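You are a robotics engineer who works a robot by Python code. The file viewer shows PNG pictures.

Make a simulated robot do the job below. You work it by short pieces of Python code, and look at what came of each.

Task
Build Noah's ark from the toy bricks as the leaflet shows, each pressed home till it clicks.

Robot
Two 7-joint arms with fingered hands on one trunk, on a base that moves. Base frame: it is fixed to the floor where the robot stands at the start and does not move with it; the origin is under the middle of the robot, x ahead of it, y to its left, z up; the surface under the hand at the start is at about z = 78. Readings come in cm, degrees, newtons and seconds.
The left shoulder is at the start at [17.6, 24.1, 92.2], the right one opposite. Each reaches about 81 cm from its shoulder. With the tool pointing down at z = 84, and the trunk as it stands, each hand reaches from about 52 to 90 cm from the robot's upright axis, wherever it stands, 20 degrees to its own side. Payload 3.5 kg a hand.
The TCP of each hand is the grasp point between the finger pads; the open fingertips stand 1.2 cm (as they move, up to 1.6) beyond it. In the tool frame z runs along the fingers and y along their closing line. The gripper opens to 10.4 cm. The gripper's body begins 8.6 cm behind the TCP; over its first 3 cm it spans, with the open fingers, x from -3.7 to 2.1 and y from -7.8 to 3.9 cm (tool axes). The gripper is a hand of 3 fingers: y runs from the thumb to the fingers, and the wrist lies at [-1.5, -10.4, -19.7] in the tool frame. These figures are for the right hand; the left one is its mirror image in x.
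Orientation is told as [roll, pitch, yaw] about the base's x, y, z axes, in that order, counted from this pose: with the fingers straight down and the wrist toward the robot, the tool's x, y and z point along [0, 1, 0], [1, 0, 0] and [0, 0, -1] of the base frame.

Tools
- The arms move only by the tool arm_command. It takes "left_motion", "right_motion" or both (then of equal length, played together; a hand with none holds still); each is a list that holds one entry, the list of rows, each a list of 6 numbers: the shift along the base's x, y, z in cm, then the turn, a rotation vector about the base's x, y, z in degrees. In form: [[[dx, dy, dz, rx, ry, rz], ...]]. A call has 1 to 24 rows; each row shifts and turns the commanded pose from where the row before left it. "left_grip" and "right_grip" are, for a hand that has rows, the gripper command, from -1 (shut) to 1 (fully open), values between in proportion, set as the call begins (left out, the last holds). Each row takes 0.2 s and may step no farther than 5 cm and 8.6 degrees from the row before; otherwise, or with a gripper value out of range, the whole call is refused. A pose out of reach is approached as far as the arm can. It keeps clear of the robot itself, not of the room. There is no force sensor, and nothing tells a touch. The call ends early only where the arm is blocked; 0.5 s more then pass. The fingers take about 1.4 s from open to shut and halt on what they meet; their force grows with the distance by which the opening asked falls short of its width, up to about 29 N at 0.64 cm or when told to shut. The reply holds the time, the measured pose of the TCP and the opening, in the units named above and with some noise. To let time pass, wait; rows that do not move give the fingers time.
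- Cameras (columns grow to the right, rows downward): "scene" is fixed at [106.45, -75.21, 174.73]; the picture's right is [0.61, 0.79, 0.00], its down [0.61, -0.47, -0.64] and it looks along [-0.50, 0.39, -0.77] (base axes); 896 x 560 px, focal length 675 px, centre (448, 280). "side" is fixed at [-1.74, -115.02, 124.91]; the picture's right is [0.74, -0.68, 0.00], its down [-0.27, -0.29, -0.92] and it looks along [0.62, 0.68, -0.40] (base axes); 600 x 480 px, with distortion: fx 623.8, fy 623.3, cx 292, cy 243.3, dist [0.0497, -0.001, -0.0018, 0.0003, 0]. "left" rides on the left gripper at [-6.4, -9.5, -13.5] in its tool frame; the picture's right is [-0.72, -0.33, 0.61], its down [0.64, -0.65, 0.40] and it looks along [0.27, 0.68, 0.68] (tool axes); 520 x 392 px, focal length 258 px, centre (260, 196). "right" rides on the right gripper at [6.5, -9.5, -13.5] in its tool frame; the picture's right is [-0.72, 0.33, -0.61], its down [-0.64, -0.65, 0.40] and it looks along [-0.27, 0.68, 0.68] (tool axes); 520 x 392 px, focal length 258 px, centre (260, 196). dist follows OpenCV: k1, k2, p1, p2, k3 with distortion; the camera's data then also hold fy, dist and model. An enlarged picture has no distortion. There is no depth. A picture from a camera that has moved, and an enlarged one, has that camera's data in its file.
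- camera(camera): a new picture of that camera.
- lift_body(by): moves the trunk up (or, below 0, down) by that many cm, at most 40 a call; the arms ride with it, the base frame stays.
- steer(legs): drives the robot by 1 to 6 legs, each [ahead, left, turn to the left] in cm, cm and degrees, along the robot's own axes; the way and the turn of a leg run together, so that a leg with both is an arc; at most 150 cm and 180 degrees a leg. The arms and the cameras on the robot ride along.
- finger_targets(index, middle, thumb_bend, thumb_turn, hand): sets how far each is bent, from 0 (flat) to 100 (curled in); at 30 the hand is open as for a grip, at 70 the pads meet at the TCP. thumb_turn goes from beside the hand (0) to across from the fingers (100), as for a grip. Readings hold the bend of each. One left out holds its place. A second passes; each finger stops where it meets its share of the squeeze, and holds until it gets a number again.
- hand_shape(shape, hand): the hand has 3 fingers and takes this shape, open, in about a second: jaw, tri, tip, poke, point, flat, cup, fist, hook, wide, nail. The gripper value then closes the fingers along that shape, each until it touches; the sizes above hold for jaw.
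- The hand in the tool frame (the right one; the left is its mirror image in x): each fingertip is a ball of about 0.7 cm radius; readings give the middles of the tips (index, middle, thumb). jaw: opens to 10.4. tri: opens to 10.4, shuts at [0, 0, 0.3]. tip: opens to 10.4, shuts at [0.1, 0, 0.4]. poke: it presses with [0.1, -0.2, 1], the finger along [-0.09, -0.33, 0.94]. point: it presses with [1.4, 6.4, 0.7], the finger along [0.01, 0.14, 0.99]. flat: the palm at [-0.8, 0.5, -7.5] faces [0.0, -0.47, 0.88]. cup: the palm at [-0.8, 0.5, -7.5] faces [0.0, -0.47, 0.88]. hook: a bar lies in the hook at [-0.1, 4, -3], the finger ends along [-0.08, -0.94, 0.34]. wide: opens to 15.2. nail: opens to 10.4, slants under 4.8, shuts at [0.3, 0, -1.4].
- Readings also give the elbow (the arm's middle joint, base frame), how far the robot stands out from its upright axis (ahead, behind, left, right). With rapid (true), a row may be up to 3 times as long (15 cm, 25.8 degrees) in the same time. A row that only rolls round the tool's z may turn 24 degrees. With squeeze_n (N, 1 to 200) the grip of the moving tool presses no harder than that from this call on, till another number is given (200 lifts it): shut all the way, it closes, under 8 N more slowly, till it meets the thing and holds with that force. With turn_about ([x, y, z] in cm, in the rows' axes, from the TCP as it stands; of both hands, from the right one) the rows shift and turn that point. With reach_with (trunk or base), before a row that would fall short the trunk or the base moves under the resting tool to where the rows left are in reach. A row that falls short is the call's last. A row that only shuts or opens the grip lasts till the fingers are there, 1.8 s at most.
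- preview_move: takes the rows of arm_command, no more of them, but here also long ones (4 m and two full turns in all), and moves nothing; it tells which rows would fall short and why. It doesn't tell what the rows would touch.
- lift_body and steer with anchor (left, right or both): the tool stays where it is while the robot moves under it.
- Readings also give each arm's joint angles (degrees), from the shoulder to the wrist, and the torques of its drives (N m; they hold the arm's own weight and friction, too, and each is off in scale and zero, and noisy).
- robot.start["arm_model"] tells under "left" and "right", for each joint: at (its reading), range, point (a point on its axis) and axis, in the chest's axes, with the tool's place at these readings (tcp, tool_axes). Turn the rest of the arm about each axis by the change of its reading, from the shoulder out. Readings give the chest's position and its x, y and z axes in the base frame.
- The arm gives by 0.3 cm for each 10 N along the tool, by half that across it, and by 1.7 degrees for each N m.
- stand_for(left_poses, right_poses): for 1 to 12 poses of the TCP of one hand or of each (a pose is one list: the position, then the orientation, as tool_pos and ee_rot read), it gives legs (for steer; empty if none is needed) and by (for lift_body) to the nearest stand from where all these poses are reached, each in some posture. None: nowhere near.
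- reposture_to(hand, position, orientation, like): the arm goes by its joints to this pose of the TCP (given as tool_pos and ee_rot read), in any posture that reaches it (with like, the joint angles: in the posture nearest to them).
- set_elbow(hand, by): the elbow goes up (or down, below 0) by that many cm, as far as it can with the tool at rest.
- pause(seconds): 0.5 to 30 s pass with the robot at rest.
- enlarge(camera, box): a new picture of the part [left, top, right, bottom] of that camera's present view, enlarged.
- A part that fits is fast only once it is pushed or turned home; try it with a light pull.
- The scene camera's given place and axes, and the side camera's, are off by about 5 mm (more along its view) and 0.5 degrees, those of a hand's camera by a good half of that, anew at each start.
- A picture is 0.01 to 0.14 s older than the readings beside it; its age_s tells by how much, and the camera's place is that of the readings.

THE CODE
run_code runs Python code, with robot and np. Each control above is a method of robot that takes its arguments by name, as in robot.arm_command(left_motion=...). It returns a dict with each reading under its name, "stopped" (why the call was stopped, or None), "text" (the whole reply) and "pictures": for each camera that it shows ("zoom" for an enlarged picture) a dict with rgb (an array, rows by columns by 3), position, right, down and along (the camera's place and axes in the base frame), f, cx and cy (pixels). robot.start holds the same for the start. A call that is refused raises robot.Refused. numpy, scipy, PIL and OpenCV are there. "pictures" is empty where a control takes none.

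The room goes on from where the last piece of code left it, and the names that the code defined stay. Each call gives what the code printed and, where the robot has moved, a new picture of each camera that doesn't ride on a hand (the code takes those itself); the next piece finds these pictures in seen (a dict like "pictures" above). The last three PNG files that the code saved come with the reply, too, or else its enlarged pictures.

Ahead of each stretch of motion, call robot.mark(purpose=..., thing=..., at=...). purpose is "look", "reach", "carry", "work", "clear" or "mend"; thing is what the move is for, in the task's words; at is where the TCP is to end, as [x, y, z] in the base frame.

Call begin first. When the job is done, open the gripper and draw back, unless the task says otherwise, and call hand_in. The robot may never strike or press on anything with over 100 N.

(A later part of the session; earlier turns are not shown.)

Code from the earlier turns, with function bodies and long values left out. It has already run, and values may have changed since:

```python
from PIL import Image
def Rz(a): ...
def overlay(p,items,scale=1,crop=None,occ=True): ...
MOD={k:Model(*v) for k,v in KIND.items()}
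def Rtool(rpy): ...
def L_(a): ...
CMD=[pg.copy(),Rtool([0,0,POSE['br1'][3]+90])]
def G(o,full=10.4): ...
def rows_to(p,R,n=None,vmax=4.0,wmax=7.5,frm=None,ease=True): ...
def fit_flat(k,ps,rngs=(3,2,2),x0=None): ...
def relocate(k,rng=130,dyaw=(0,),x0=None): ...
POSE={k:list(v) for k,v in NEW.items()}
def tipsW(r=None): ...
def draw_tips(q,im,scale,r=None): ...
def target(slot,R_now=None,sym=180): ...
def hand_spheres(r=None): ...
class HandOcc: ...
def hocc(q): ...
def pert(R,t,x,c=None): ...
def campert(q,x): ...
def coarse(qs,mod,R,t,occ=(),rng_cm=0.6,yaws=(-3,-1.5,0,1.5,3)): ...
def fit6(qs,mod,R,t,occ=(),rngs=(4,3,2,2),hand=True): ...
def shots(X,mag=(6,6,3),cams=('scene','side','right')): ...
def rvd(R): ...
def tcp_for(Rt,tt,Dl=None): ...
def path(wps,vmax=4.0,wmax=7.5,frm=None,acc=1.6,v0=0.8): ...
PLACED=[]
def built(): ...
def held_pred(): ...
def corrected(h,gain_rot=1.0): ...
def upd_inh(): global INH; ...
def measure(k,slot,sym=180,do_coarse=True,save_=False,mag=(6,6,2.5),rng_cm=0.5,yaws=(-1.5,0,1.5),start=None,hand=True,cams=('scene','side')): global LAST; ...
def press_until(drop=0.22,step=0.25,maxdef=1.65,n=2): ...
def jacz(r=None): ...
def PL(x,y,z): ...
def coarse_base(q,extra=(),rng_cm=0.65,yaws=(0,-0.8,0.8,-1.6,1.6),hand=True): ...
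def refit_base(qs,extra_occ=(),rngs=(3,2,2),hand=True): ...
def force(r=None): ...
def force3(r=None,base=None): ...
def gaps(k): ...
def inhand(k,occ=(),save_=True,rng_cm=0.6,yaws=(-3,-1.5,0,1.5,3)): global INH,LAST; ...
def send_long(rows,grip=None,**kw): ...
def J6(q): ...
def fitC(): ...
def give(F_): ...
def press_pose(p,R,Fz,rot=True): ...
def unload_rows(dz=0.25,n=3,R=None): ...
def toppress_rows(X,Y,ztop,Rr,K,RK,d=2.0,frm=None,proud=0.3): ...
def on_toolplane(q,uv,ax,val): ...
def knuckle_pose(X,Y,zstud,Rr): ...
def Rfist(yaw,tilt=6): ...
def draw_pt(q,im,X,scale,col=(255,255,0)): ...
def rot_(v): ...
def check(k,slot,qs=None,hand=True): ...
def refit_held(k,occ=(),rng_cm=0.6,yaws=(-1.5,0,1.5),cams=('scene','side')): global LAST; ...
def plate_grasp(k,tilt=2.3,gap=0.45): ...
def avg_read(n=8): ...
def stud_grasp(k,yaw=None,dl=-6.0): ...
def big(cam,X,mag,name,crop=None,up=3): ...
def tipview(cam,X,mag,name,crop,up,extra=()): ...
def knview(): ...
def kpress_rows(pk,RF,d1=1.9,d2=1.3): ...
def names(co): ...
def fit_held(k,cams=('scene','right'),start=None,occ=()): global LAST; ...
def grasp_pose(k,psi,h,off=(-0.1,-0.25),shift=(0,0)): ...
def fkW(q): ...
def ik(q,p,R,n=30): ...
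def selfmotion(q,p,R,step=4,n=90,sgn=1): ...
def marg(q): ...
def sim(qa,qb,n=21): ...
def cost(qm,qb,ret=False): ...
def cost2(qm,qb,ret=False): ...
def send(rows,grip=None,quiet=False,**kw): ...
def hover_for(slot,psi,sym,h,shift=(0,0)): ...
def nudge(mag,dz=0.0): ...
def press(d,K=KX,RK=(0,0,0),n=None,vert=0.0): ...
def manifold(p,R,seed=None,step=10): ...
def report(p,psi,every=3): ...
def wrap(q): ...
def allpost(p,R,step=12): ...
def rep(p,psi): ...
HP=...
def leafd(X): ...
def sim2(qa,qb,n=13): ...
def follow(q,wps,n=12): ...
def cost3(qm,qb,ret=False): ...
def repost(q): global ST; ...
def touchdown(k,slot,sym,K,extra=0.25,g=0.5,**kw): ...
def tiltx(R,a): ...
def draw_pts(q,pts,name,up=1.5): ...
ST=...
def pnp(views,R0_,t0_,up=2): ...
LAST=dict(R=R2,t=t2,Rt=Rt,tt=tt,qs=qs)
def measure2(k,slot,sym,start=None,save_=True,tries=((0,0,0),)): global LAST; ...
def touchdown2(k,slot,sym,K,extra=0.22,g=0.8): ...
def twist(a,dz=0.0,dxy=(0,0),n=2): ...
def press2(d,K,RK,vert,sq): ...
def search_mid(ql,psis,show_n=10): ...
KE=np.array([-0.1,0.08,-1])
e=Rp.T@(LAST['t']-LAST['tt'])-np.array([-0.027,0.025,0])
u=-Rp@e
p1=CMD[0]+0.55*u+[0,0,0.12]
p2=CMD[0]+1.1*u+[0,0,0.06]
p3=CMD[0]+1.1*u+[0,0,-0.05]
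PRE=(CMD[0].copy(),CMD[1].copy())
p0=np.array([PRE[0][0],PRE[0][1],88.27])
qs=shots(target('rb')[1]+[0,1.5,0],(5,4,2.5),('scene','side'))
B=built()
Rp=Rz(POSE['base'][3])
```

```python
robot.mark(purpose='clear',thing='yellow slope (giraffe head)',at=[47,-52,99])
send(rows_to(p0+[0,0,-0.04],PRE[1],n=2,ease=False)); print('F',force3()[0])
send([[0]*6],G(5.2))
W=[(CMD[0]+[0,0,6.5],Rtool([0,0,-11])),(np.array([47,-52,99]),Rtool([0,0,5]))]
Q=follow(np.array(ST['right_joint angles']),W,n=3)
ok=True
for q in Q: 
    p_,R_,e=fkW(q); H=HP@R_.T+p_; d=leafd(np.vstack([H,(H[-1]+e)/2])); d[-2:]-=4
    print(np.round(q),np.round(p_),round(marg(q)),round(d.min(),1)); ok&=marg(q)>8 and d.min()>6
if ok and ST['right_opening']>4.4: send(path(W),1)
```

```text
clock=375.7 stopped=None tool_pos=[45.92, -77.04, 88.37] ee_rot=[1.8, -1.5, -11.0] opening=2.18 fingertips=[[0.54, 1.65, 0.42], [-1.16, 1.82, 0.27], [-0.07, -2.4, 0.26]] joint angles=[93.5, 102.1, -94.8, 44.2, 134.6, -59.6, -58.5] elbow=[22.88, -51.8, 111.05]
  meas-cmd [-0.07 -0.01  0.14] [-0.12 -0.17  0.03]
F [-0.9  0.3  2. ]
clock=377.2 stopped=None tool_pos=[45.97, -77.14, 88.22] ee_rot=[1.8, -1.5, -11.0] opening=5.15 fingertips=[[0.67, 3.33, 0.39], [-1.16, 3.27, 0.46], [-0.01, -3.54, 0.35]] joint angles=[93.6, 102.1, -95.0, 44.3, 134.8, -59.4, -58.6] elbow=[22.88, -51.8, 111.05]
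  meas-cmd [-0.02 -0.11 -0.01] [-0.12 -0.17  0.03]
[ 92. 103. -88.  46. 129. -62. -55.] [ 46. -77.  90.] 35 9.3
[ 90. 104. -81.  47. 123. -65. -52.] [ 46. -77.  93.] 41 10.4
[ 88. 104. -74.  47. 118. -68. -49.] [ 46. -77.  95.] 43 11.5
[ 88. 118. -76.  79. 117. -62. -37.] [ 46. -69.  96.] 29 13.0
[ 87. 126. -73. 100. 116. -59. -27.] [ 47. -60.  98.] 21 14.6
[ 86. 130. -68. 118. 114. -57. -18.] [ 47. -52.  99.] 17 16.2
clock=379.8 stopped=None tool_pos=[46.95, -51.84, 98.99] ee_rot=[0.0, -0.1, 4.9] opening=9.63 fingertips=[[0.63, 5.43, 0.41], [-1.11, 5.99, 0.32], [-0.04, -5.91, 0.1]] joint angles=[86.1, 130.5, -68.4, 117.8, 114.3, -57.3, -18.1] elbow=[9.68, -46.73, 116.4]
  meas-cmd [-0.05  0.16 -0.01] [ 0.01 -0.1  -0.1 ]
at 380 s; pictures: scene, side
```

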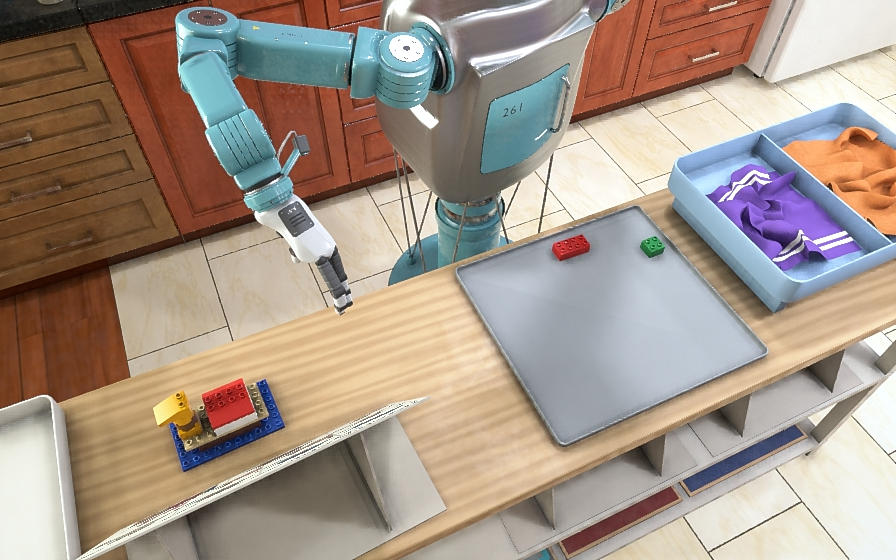

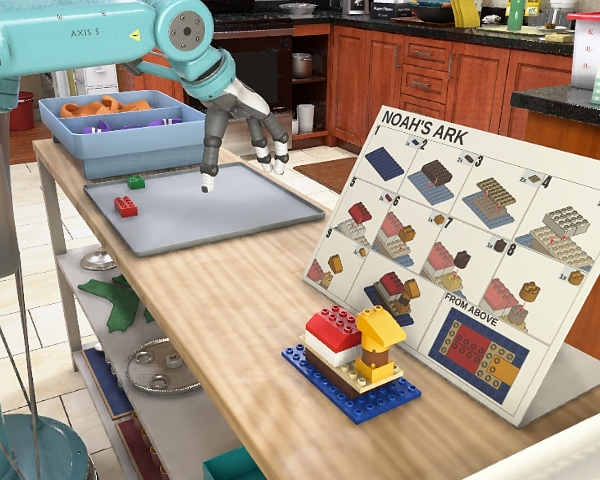

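```python
qs=shots(np.array(POSE['base'][:3])+[0,-1.0,4.5],(5,3.6,2.5),('scene','side'))
b0=np.array(POSE['base']); eb=refit_base(qs,[]); print(np.round(np.array(POSE['base'])-b0,3),eb, np.round(POSE['base'],2))
for k,s in PLACED:
    try: check(k,s,hand=False)
    except Exception as e: print(k,s,e)
r=robot.enlarge(camera='side',box=[270,262,440,432]); Image.fromarray(r['pictures']['zoom']['rgb']).resize((1200,960),Image.LANCZOS).save('a.png')
r=robot.enlarge(camera='scene',box=[135,370,305,476]); Image.fromarray(r['pictures']['zoom']['rgb']).resize((1500,938),Image.LANCZOS).save('b.png')
r=robot.enlarge(camera='side',box=[295,225,435,337]); Image.fromarray(r['pictures']['zoom']['rgb']).resize((1200,960),Image.LANCZOS).save('c.png')
```

```text
[ 0.026 -0.206  0.    -0.389] 0.2938230085698503 [ 46.63 -72.33  77.78  79.82]
br1 off seat [ 0.107 -0.061 -0.057] turn [ 0.46 -0.23  0.07] [('side', 64, 0.17)]
br2 off seat [0.001 0.012 0.046] turn [-0.23 -0.04 -0.01] [('scene', 91, 0.0), ('side', 20, 0.03)]
tanB off seat [-0.005  0.001  0.027] turn [-0.05  0.05 -0.07] [('scene', 347, 0.49), ('side', 323, 0.62)]
tanA off seat [ 0.018 -0.007  0.043] turn [-0.29  0.43 -0.08] [('scene', 332, 0.25), ('side', 103, 0.25)]
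whN off seat [ 0.015 -0.002  0.031] turn [ 0.2   0.4  -0.22] [('scene', 59, 0.4), ('side', 119, 0.2)]
whF off seat [0.012 0.012 0.051] turn [-0.15  1.15  0.29] [('scene', 138, 0.31), ('side', 10, 0.23)]
slN off seat [0.005 0.036 0.037] turn [ 0.83  0.1  -0.04] [('scene', 338, 0.25), ('side', 332, 0.5)]
slF off seat [ 0.002 -0.022  0.036] turn [-1.04  0.03 -0.13] [('scene', 386, 0.71), ('side', 204, 0.51)]
ye off seat [-0.019  0.022  0.052] turn [ 0.14 -0.    0.05] [('scene', 125, 0.24), ('side', 134, 0.5)]
rb off seat [-0.017  0.035  0.068] turn [0.47 0.15 2.6 ] [('scene', 66, 0.25), ('side', 86, 0.51)]
ry off seat [-0.009  0.016  0.091] turn [-0.15 -0.39 -0.  ] [('scene', 38, 0.24), ('side', 42, 0.23)]
head off seat [-0.026  0.019  0.048] turn [ 0.04  0.54 -0.11] [('scene', 257, 0.46), ('side', 227, 0.48)]
at 395 s; pictures: a.png, b.png, c.png
```

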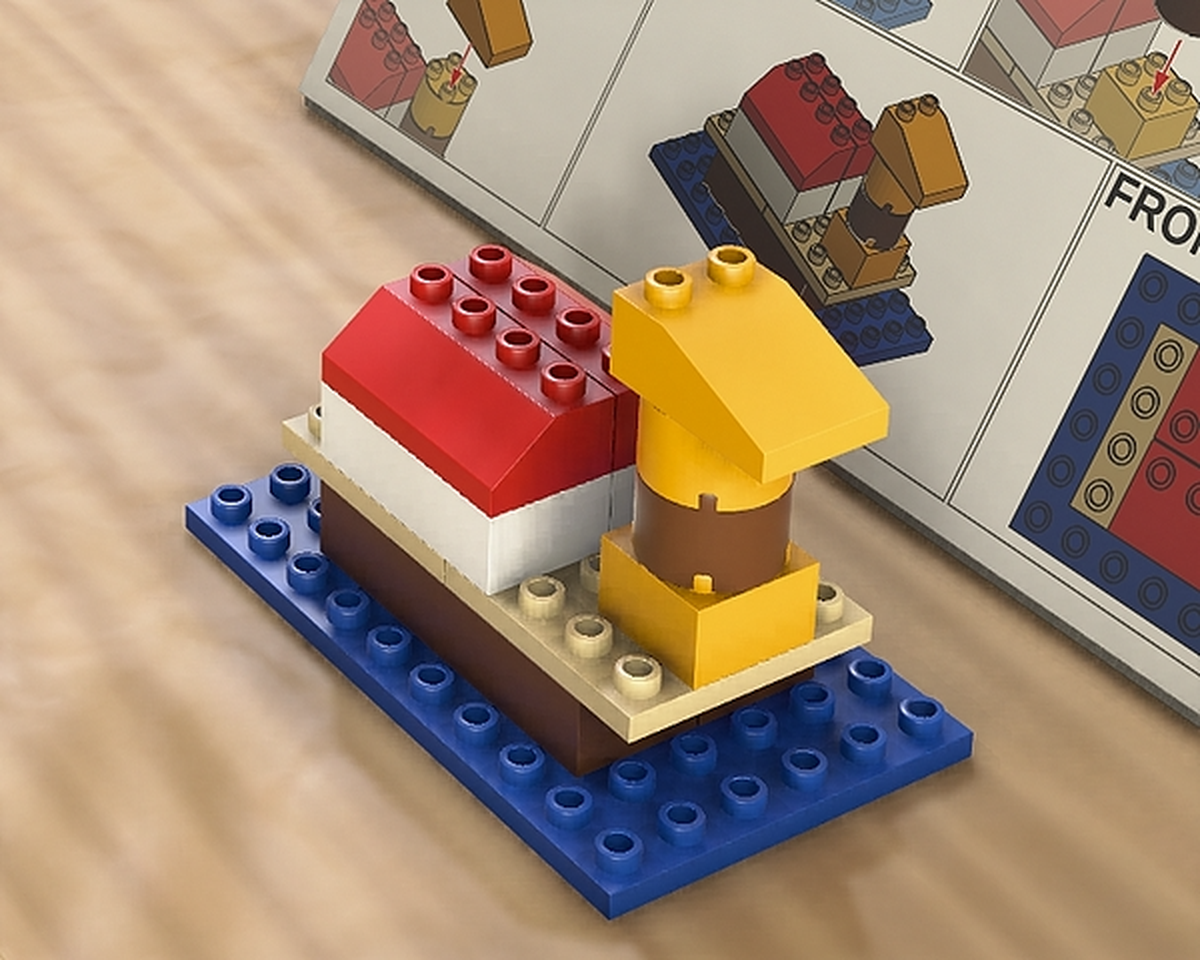

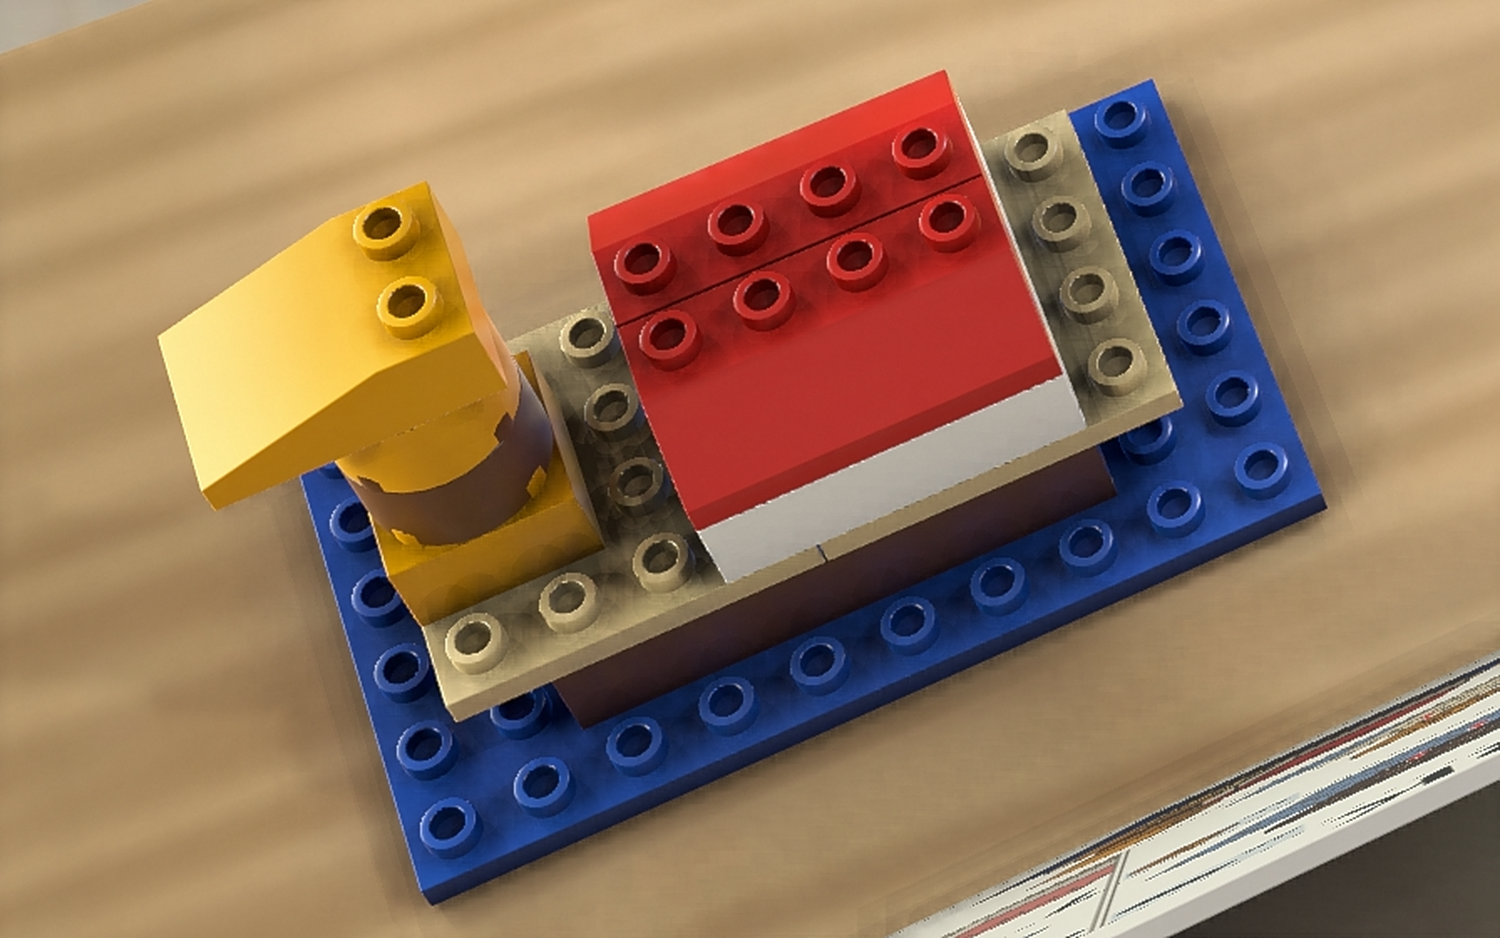

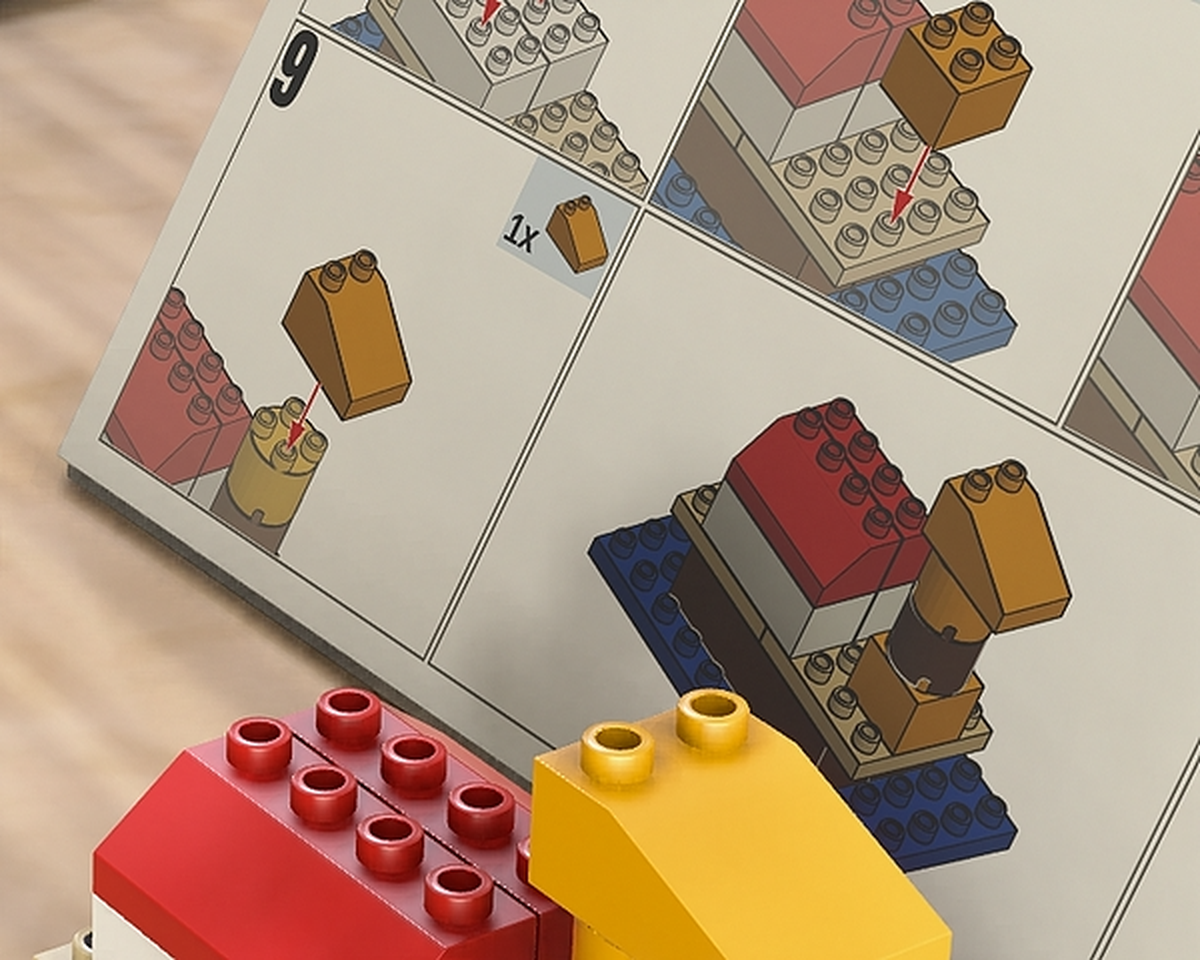

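```python
r=robot.enlarge(camera='side',box=[330,100,600,316]); Image.fromarray(r['pictures']['zoom']['rgb']).resize((1400,1120),Image.LANCZOS).save('a.png')
s0=robot.start['pictures']['scene']['rgb']; s1=robot.camera(camera='scene')['pictures']['scene']['rgb']
Image.fromarray(np.vstack([np.array(s0),np.array(s1)]).astype(np.uint8)).save('b.png')
r=robot.enlarge(camera='side',box=[300,295,400,395]); Image.fromarray(r['pictures']['zoom']['rgb']).resize((1200,960),Image.LANCZOS).save('c.png')
print(r.get('right_opening'),r.get('left_opening'))
```

```text
None None
at 399 s; pictures: a.png, b.png, c.png
```

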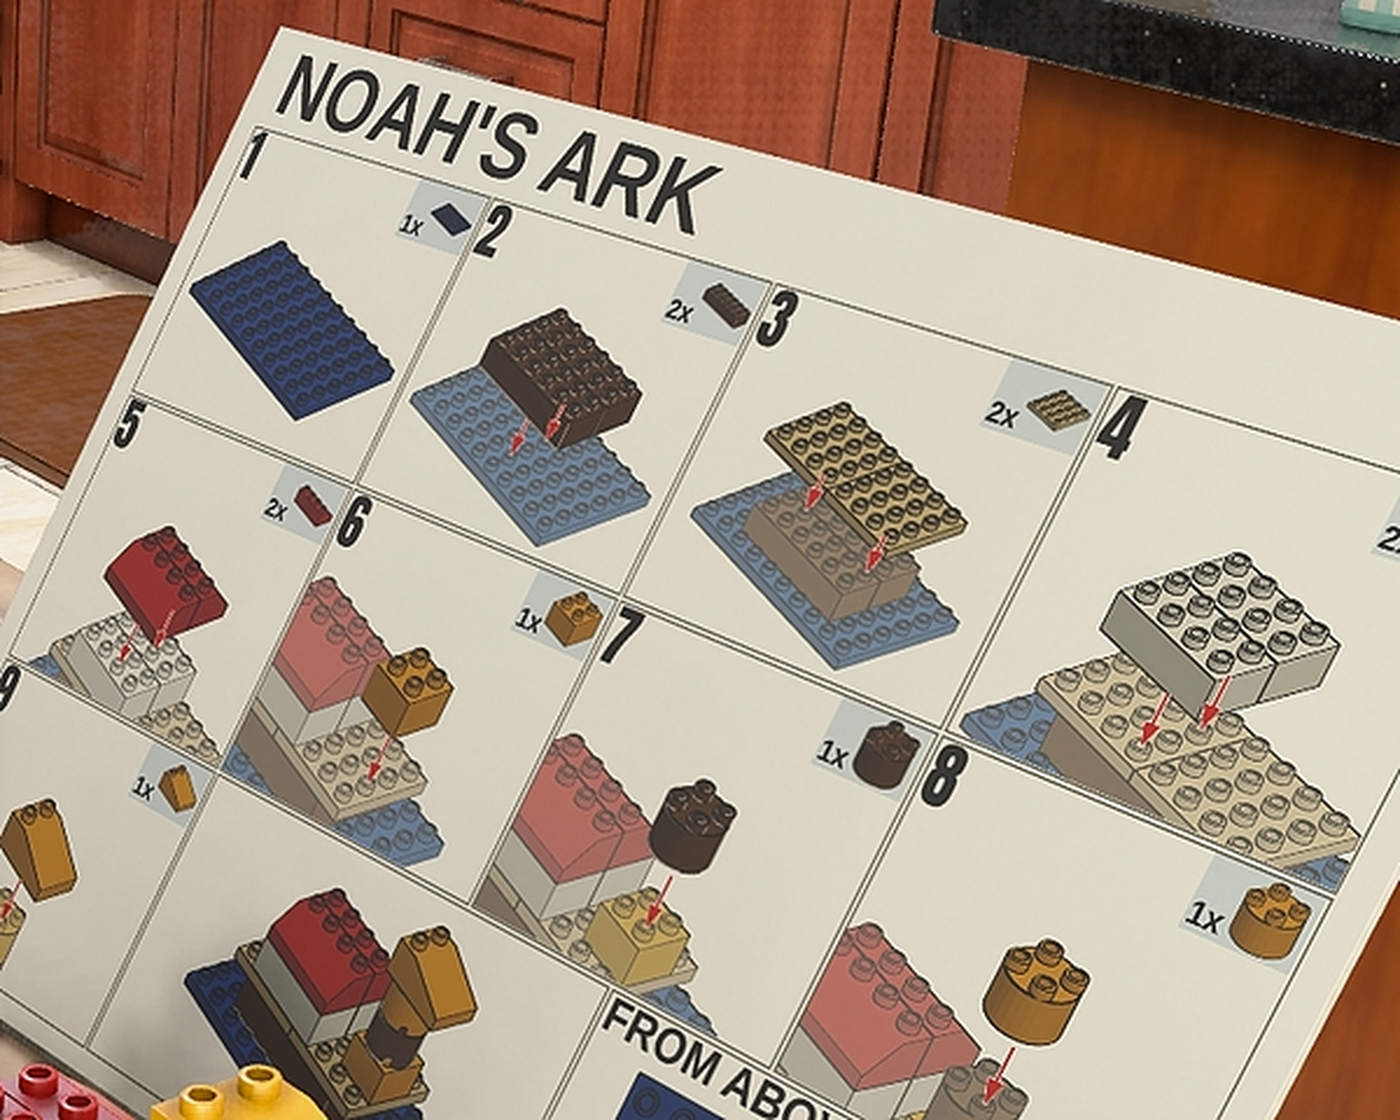

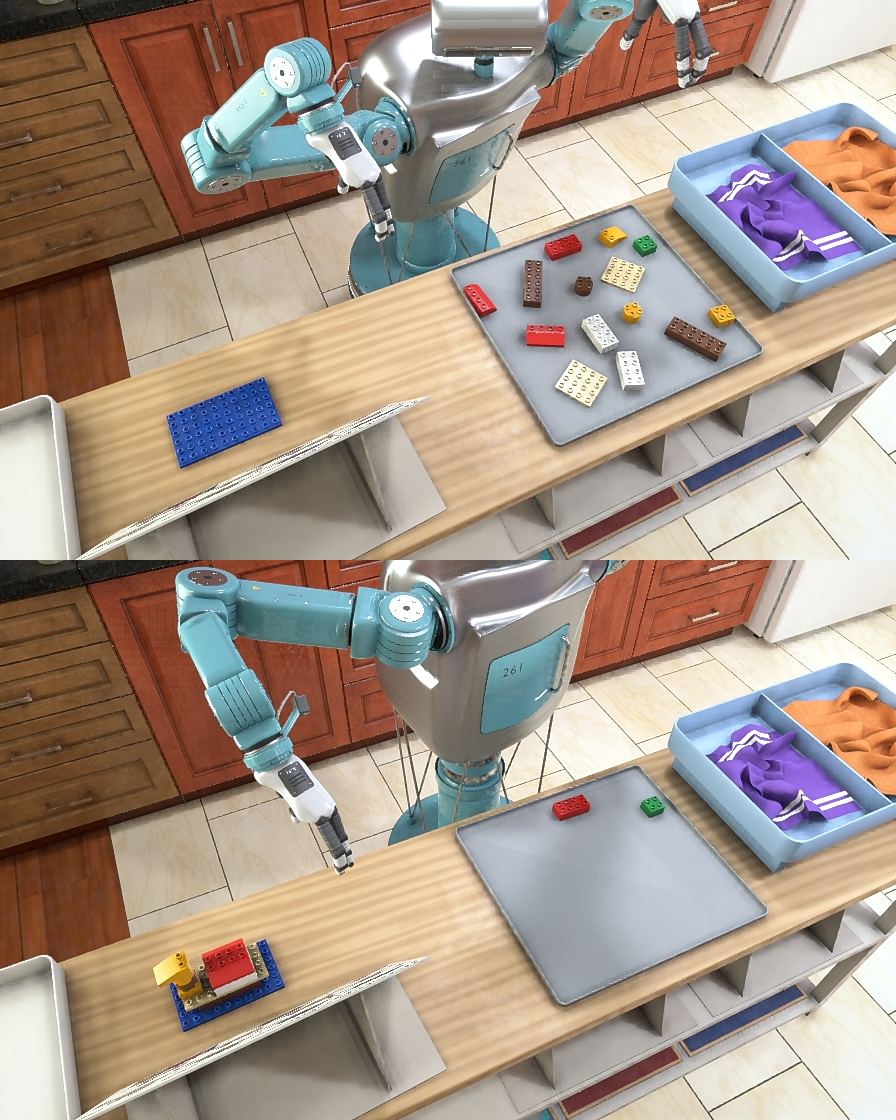

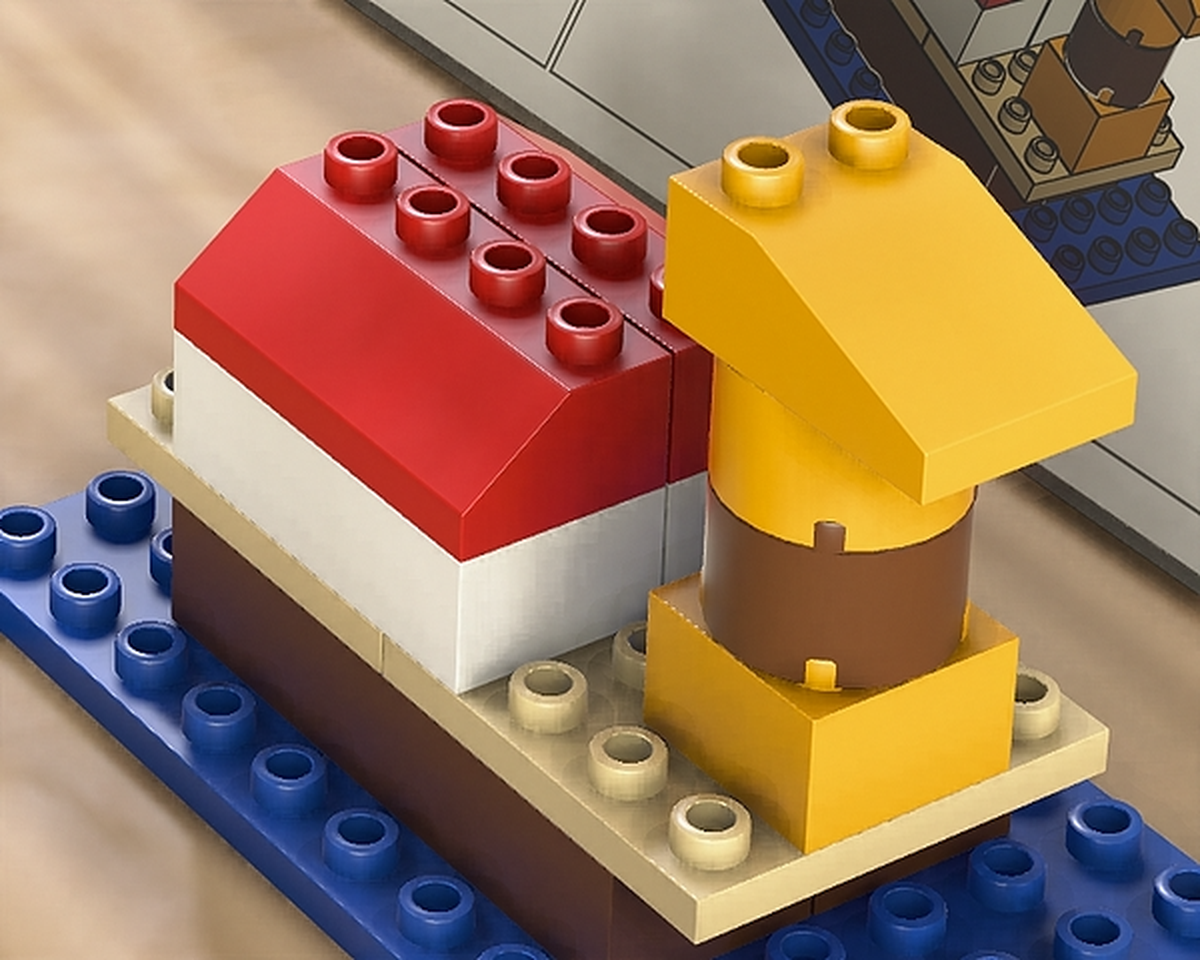

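Request:
hand_in()

```text
Handed in.
```

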